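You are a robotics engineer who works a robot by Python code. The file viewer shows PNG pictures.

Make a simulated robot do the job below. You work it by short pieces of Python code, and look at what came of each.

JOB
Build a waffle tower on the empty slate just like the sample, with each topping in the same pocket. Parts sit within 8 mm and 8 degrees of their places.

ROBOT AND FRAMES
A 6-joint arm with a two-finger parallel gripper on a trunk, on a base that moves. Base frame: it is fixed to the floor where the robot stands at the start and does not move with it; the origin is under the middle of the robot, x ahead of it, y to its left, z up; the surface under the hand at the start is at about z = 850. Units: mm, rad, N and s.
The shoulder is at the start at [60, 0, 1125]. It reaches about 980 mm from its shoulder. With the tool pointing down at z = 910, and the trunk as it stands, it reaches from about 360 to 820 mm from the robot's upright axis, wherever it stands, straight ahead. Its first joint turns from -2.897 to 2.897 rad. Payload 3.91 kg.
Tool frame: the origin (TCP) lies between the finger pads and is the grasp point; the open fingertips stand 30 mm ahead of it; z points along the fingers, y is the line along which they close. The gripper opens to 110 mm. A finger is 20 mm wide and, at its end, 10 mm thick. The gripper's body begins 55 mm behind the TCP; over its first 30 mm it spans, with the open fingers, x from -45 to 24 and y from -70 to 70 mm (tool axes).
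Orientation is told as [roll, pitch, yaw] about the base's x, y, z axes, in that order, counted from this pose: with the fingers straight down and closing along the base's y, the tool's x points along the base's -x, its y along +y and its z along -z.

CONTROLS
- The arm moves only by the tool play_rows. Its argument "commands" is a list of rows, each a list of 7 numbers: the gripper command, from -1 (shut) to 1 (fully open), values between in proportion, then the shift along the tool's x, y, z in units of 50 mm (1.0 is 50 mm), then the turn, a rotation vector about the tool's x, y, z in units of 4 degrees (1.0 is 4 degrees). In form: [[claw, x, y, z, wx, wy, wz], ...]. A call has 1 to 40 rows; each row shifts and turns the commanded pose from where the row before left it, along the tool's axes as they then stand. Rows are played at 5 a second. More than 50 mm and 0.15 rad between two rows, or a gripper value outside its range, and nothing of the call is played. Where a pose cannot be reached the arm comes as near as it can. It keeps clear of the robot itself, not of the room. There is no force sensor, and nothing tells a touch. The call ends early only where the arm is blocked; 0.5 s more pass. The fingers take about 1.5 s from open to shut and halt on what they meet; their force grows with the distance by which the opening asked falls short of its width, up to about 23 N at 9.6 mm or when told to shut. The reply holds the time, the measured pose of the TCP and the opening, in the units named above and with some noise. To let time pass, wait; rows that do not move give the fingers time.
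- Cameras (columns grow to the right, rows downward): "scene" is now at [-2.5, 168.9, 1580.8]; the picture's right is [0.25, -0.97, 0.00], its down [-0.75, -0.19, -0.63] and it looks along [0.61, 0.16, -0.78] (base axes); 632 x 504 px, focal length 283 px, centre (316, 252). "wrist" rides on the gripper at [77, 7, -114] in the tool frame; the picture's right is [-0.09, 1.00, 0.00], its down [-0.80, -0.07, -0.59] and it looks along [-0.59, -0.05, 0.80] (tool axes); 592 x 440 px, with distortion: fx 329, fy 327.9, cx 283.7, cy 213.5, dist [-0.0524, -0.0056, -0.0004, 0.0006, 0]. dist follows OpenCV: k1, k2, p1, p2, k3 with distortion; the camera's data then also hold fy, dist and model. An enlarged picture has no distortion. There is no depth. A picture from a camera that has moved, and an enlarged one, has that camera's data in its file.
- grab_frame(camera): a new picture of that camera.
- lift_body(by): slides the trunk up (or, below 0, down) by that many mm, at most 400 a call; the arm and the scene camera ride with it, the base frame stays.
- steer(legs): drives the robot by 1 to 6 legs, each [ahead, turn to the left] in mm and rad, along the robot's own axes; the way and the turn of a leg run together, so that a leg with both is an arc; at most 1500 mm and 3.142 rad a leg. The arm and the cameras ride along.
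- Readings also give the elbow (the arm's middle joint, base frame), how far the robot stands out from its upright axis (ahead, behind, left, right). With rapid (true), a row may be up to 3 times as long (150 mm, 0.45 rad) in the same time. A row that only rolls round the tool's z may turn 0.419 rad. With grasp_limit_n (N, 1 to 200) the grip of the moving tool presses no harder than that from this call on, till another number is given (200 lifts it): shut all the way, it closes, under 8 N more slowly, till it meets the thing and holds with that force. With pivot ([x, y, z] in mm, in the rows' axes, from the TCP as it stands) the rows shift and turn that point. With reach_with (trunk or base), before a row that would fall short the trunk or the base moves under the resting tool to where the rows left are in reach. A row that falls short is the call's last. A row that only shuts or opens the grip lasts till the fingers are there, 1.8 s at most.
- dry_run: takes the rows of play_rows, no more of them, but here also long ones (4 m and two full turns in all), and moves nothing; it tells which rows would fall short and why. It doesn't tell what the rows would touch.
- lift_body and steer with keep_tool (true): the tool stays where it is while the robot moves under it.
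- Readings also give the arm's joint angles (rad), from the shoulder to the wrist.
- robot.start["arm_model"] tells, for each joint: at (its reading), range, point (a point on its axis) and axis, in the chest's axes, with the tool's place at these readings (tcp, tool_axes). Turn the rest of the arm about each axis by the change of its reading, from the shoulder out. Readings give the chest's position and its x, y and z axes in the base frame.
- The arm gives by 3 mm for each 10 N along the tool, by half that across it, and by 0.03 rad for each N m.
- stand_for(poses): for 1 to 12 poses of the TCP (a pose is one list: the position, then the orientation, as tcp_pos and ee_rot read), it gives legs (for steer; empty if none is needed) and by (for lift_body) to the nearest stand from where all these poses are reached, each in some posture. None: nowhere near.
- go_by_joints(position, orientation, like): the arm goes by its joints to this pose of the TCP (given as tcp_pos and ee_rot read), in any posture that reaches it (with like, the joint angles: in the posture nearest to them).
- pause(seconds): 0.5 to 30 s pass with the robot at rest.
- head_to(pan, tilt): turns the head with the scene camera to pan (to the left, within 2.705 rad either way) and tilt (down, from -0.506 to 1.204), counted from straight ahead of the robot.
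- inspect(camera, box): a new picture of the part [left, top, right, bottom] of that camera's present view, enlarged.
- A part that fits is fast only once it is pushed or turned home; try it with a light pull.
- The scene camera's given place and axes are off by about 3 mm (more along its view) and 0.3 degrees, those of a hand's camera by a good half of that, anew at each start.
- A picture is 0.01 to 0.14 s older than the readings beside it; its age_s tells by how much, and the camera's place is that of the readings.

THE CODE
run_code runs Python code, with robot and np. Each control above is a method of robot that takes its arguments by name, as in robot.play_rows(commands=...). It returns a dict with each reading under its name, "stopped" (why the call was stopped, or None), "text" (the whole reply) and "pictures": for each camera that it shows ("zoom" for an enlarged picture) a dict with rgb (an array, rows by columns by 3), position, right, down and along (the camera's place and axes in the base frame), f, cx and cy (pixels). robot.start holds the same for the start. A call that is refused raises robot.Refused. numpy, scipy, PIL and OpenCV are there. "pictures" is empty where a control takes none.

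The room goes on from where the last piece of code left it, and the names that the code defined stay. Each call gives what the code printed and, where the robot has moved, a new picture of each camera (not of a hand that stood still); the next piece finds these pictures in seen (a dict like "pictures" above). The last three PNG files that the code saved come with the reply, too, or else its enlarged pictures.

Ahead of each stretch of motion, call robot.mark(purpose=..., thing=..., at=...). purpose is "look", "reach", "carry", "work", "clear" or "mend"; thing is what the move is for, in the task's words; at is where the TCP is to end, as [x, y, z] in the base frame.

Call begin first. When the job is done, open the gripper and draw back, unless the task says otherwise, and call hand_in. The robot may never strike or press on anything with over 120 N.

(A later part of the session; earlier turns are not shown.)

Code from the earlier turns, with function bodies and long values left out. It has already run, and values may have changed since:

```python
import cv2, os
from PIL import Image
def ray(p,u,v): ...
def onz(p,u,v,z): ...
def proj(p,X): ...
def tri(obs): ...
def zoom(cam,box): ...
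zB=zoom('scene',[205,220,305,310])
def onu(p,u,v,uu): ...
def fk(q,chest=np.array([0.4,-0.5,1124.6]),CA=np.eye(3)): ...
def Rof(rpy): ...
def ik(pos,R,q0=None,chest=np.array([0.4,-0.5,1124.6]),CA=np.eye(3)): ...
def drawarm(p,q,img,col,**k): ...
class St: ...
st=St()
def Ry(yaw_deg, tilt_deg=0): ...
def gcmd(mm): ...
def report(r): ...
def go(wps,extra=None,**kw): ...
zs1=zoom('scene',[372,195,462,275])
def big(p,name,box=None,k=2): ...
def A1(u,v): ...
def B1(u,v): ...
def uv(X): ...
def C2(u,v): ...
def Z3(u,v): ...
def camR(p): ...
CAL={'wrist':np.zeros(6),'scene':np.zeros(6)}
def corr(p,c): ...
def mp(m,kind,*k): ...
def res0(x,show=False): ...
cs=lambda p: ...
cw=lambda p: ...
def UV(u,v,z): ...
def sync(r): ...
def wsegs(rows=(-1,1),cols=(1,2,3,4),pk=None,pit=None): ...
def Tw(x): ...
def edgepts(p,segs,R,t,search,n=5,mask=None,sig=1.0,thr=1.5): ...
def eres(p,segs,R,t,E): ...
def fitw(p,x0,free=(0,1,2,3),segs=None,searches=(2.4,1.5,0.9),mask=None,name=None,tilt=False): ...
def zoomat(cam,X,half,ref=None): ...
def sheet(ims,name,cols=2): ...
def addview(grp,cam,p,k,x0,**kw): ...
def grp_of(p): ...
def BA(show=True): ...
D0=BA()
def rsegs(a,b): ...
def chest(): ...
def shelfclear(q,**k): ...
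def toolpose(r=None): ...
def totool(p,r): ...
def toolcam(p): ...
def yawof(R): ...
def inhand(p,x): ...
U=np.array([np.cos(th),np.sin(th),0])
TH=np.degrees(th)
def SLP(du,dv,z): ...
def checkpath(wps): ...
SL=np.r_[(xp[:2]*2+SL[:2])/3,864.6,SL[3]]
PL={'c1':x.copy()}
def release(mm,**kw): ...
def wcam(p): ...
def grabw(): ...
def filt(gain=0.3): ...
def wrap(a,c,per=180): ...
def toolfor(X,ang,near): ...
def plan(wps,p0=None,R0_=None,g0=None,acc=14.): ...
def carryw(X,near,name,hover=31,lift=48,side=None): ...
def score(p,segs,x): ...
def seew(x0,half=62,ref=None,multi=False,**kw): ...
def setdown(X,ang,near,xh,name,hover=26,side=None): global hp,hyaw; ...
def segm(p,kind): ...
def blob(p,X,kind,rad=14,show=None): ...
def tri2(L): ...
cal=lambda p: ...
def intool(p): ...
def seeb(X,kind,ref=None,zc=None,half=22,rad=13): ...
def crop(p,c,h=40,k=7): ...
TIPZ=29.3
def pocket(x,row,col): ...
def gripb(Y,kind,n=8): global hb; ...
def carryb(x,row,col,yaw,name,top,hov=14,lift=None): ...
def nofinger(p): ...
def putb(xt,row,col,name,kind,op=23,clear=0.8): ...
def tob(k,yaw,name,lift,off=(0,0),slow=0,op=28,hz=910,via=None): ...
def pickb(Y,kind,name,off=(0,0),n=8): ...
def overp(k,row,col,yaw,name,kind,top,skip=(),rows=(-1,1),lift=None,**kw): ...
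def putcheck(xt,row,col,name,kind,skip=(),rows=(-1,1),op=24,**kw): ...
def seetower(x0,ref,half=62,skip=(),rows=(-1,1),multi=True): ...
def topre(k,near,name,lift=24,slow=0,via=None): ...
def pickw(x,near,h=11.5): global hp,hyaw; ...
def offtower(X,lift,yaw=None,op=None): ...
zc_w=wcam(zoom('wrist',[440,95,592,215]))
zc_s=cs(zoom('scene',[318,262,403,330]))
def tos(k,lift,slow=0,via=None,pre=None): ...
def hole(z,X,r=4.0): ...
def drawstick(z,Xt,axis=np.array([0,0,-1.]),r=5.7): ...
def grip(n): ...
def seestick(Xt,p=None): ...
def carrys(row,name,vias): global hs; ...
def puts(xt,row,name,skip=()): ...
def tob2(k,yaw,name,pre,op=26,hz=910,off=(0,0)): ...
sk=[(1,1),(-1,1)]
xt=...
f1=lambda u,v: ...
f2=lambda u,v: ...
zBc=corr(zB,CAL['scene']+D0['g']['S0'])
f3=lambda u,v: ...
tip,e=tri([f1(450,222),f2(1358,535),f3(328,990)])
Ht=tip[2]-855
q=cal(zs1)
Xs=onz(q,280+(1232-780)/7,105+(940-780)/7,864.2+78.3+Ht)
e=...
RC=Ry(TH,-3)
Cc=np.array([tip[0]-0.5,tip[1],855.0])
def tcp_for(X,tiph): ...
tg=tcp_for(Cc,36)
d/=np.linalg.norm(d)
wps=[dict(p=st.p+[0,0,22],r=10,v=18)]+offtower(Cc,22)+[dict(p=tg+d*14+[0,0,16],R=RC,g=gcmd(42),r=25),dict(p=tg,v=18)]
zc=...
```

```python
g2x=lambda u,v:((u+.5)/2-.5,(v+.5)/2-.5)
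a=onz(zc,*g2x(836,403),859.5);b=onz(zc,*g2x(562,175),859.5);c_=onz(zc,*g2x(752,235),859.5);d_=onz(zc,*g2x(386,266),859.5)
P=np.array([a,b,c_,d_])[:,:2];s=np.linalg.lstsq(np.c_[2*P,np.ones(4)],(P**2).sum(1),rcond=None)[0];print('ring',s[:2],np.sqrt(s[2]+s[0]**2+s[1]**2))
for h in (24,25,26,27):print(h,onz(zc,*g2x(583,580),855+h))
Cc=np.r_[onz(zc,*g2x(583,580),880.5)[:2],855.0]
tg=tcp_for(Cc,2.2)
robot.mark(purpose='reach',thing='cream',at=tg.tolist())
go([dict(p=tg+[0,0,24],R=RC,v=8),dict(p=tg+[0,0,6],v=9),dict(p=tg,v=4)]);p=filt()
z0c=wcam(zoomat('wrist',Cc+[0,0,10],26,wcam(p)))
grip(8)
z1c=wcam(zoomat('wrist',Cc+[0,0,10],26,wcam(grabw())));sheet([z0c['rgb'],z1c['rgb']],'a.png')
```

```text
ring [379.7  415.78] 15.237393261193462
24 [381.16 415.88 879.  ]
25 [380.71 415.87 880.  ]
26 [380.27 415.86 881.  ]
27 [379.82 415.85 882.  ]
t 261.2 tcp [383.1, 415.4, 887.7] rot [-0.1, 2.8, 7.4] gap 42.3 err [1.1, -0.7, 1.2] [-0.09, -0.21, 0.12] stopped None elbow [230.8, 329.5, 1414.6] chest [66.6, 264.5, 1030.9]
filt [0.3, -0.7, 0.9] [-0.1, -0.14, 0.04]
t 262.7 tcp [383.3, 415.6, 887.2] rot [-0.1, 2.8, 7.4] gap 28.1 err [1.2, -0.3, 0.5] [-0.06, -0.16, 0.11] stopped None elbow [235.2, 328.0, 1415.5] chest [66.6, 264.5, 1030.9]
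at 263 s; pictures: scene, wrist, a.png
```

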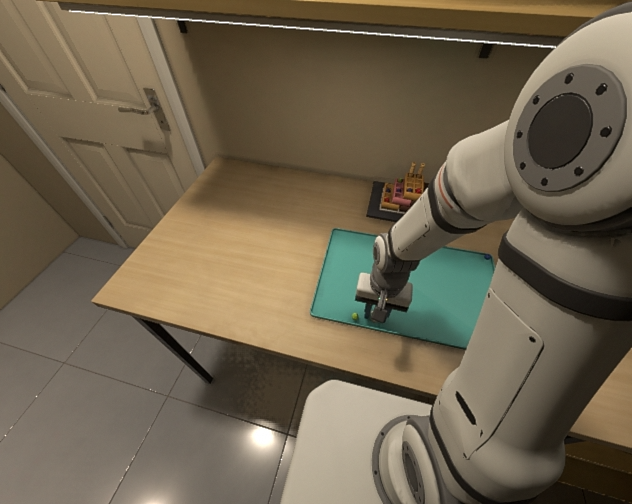

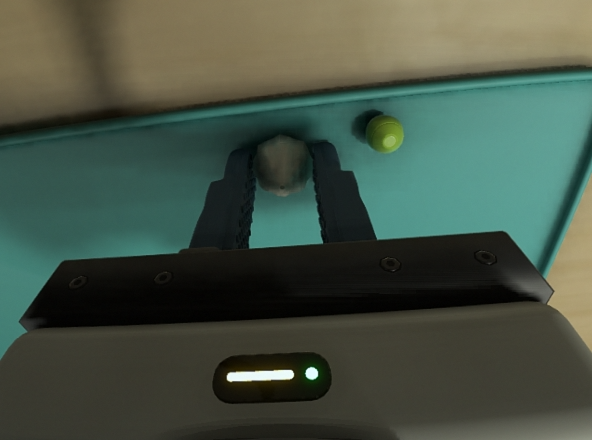

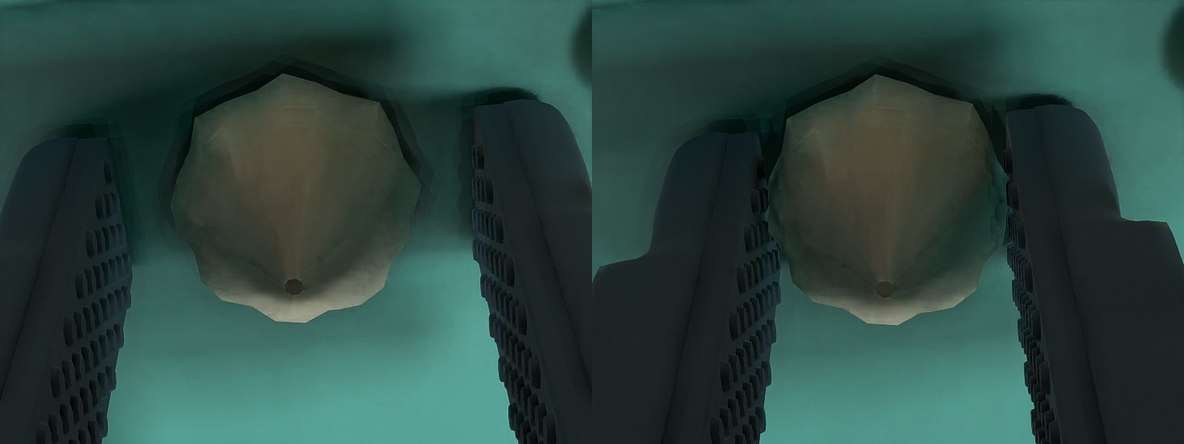

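```python
Tc=onz(z1c,292,289,880.8);Bc=np.r_[Tc[:2],855.0];hc=st.R.T@(Bc-st.p);htip=st.R.T@(Tc-st.p);print(hc)
Rc=st.R.copy();tg=PL['top'][:3]-Rc@hc
wps=[dict(p=st.p+[0,0,42],r=20,v=18),dict(p=tg-U*100+[0,0,21],r=35,v=38),dict(p=tg-U*8+[0,0,21],r=10,v=24),dict(p=tg+[0,0,10],v=10)]
if checkpath(wps):
    robot.mark(purpose='carry',thing='cream',at=tg.tolist());go(wps);p=filt()
    z2c=wcam(zoomat('wrist',st.p+st.R@hc+[0,0,10],26,wcam(p)));im=z2c['rgb'].copy();cv2.drawMarker(im,tuple(proj(z2c,st.p+st.R@htip)[0].round().astype(int).tolist()),(0,255,255),cv2.MARKER_CROSS,10,1)
    xt,im1=seetower(PL['top'],p,skip=[(1,1),(-1,1),(1,2),(-1,2)]);print(uv(st.p+st.R@hc-xt[:3]));sheet([im,im1],'a.png')
```

```text
[ 0.24 -0.32 31.79]
rows 19 shelf 22 ikerr 0.0 q end [-0.07, 0.96, 0.0, 0.82, 0.0, 1.41, 0.08]
t 266.9 tcp [818.9, 418.6, 984.8] rot [0.0, 3.2, 7.3] gap 28.1 err [0.4, -0.1, -0.7] [0.01, 0.19, 0.05] stopped None elbow [465.5, 344.1, 1231.6] chest [67.0, 264.5, 1030.9]
filt [-0.4, -0.7, -0.2] [-0.04, 0.16, -0.03]
tower [-0.84, 1.23, -0.19] 7.82 66 0.013 0.224
[ 0.5  -1.52 10.12]
at 267 s; pictures: scene, wrist, a.png
```

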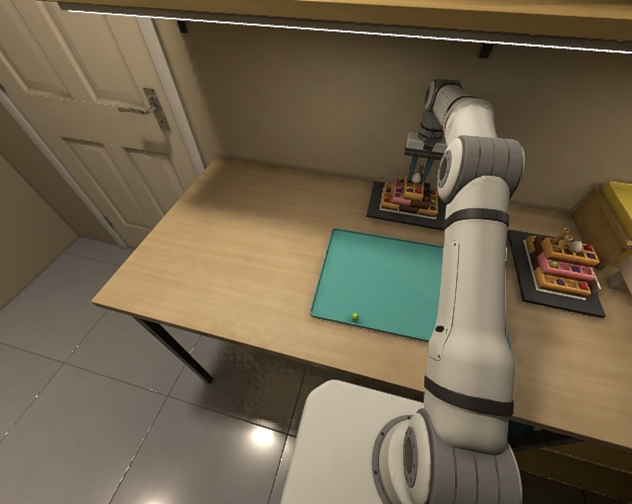

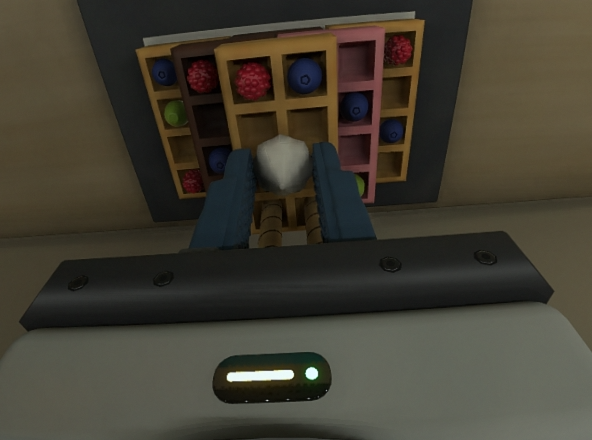

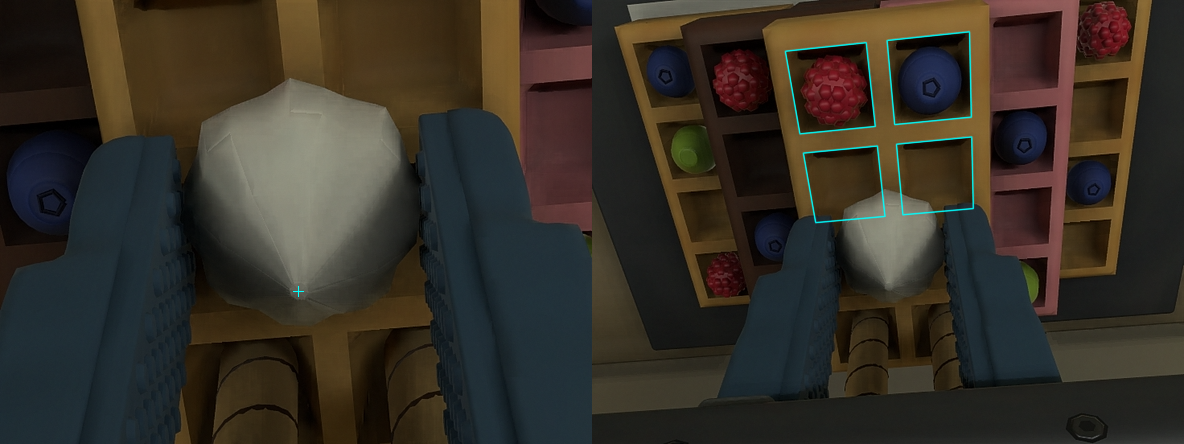

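```python
tg=xt[:3]-st.R@hc+[0,0,-0.7]
robot.mark(purpose='carry',thing='cream',at=tg.tolist())
go([dict(p=tg+[0,0,5],v=4),dict(p=tg,v=3)]);p=filt(0.2)
xt2,im1=seetower(xt,p,skip=[(1,1),(-1,1),(1,2),(-1,2)],multi=False);d=uv(st.p+st.R@hc-xt2[:3]);print(d)
if np.abs(d[:2]).max()<2.2 and d[2]<1.3:
    robot.mark(purpose='clear',thing='cream',at=(st.p+[0,0,30]).tolist())
    release(42);p=grabw()
    z3c=wcam(zoomat('wrist',xt2[:3]+[0,0,10],26,wcam(p)));im=z3c['rgb'].copy();cv2.drawMarker(im,tuple(proj(z3c,xt2[:3]+[0,0,25.8])[0].round().astype(int).tolist()),(0,255,255),cv2.MARKER_CROSS,10,1);sheet([im,im1],'a.png')
```

```text
t 267.9 tcp [819.0, 422.4, 975.3] rot [0.0, 3.0, 7.3] gap 28.1 err [1.3, 2.4, 0.7] [0.04, 0.03, 0.0] stopped None elbow [467.7, 343.1, 1227.1] chest [66.6, 264.6, 1031.0]
filt [0.1, 1.8, 1.2] [0.03, 0.05, -0.01]
tower [0.07, -1.28, -0.13] 7.81 60 0.014 0.207
[ 0.15  1.63 -0.33]
t 268.6 tcp [818.1, 420.9, 973.8] rot [0.0, 3.0, 7.3] gap 41.8 err [0.4, 0.6, -1.1] [0.03, 0.02, 0.0] stopped None elbow [467.7, 343.1, 1227.1] chest [66.7, 264.5, 1030.9]
at 269 s; pictures: scene, wrist, a.png
```

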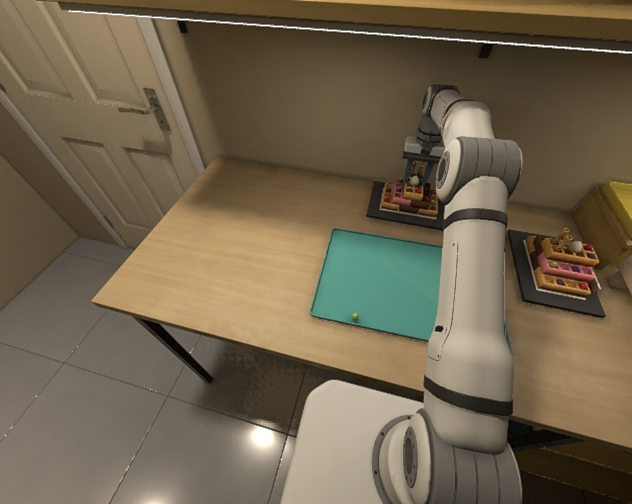

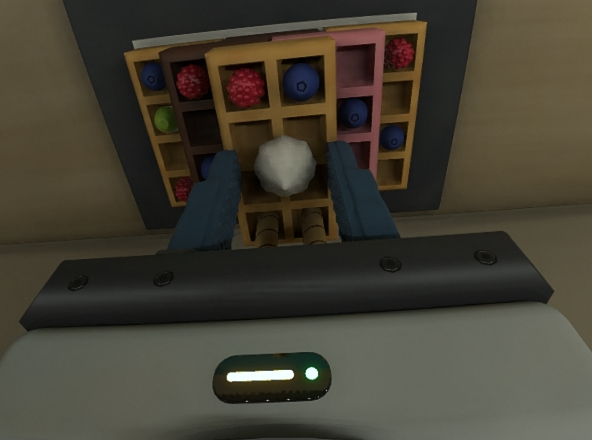

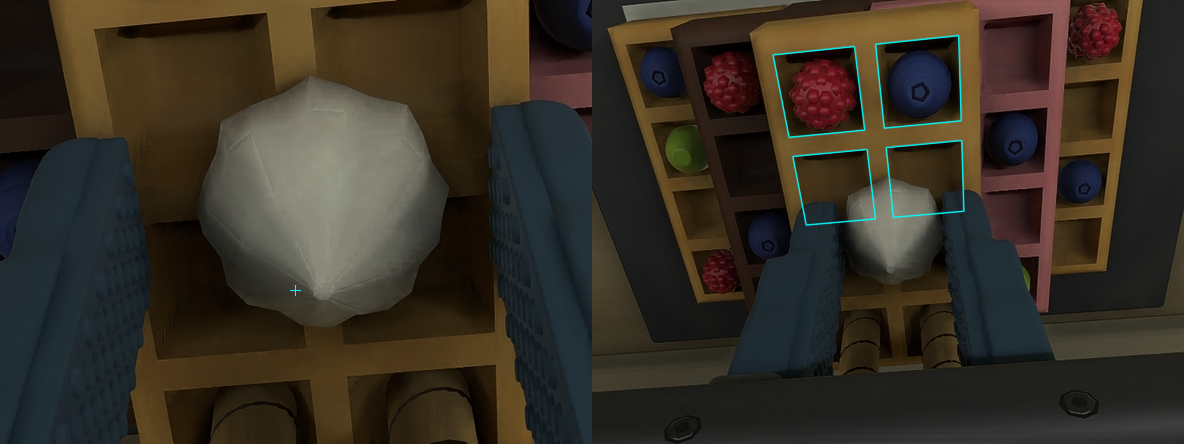

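```python
end=UV(600,215,1000)
wps=[dict(p=st.p+[0,0,26],r=9,v=14),dict(p=SLP(-85,0,997),r=30,v=26),dict(p=end,R=Ry(TH+12),g=1,v=38)]
if checkpath(wps):
    robot.mark(purpose='clear',thing='waffle tower',at=end.tolist());go(wps)
    zt=cs(zoomat('scene',SLP(0,0,915),105));ims=[]
    xp,E,e=fitw(zt,SL,free=(0,1,3),segs=[s for s in rsegs(112.5,176.8) if max(s[0][0],s[1][0])<-50 or (min(s[0][1],s[1][1])>85 and max(s[0][0],s[1][0])<1)],searches=(2.5,1.5,1));print('paper',uv(xp[:3]-SL[:3]),np.degrees(xp[3]),e)
    for k,rows in (('gL',(1,)),('gR',(-1,)),('p',(1,)),('c2',(-1,)),('top',(-1,1))):
        xx,E,e=fitw(zt,PL[k],free=(0,1,3),segs=wsegs(rows=rows),searches=(2,1.3,0.9));print(k,uv(xx[:3]-xp[:3]).round(1),round(np.degrees(xx[3]-xp[3]),2),round(e,2))
    big(zt,'a.png',None,2)
```

```text
rows 13 shelf 21 ikerr 0.0 q end [0.1, 0.24, 0.0, 2.02, -0.0, 0.88, -0.3]
t 271.6 tcp [569.8, 288.8, 998.4] rot [0.2, -0.1, 19.4] gap 110.0 err [1.8, -0.4, -1.6] [0.2, -0.05, 0.09] stopped None elbow [262.6, 275.7, 1409.8] chest [66.5, 264.3, 1030.9]
paper [ 0.18 -0.53  0.  ] 7.332635931188954 0.013258100567011941
gL [-0.1 58.4 26.4] 0.02 0.04
gR [  1.  -58.3  26.4] -1.55 0.17
p [-0.5 29.1 53.2] 0.17 0.06
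c2 [ -0.6 -28.3  53.2] -1.19 0.17
top [-0.5 -2.7 79.2] 0.48 0.08
at 272 s; pictures: scene, wrist, a.png
```

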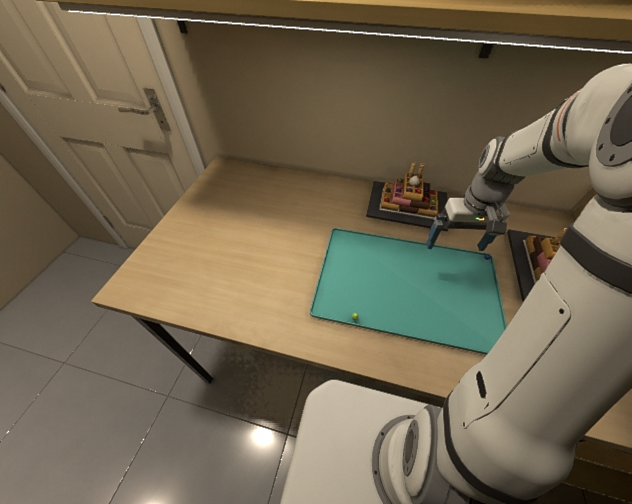

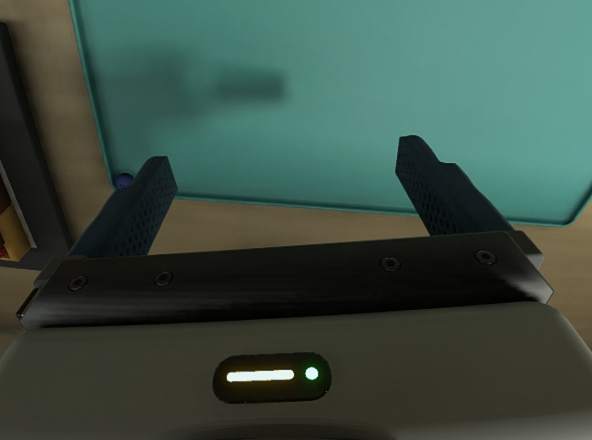

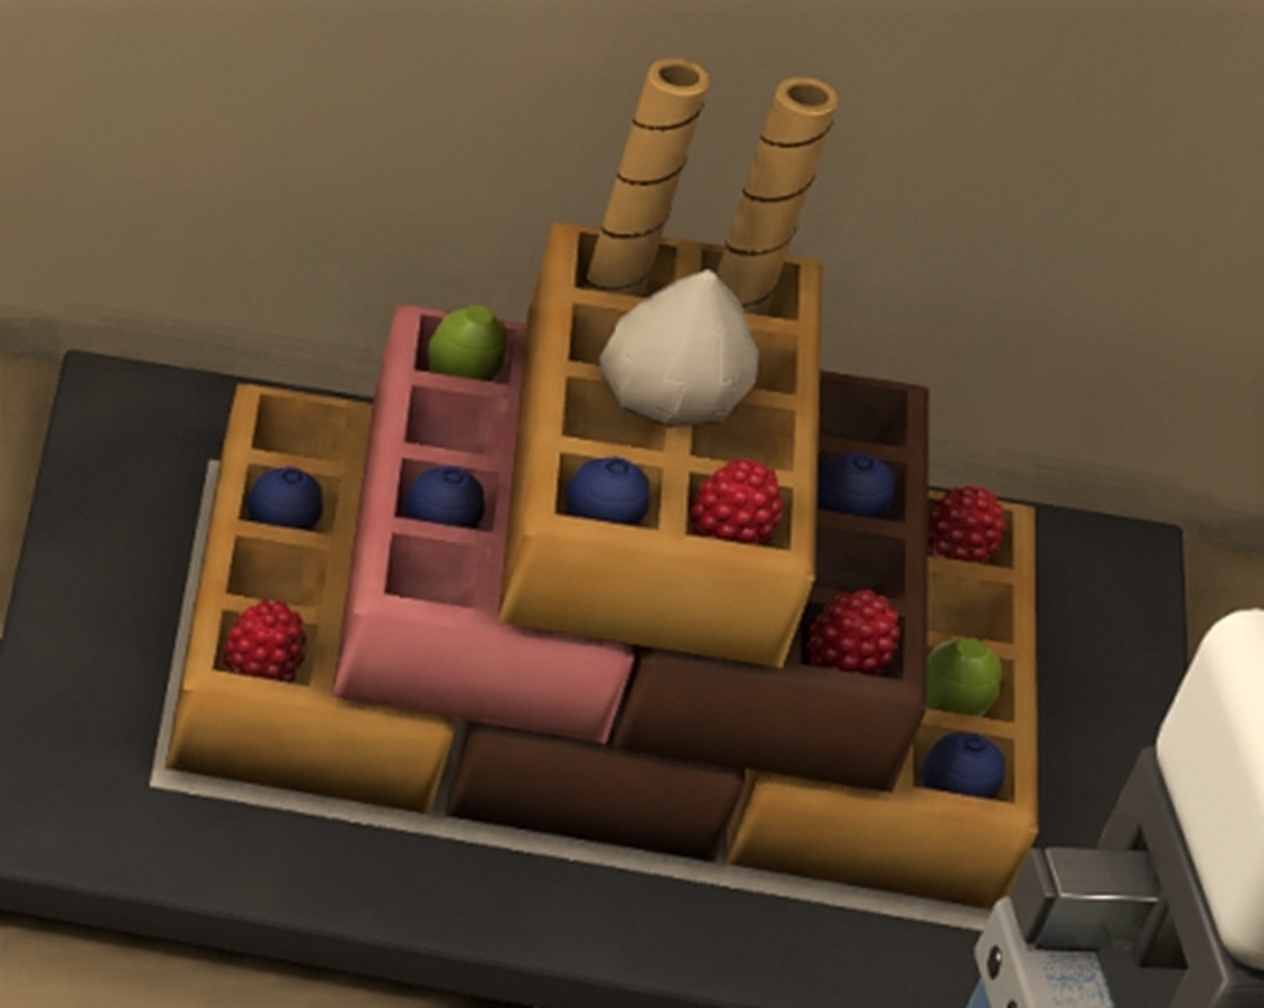

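Request:
hand_in()

```text
Handed in.
```

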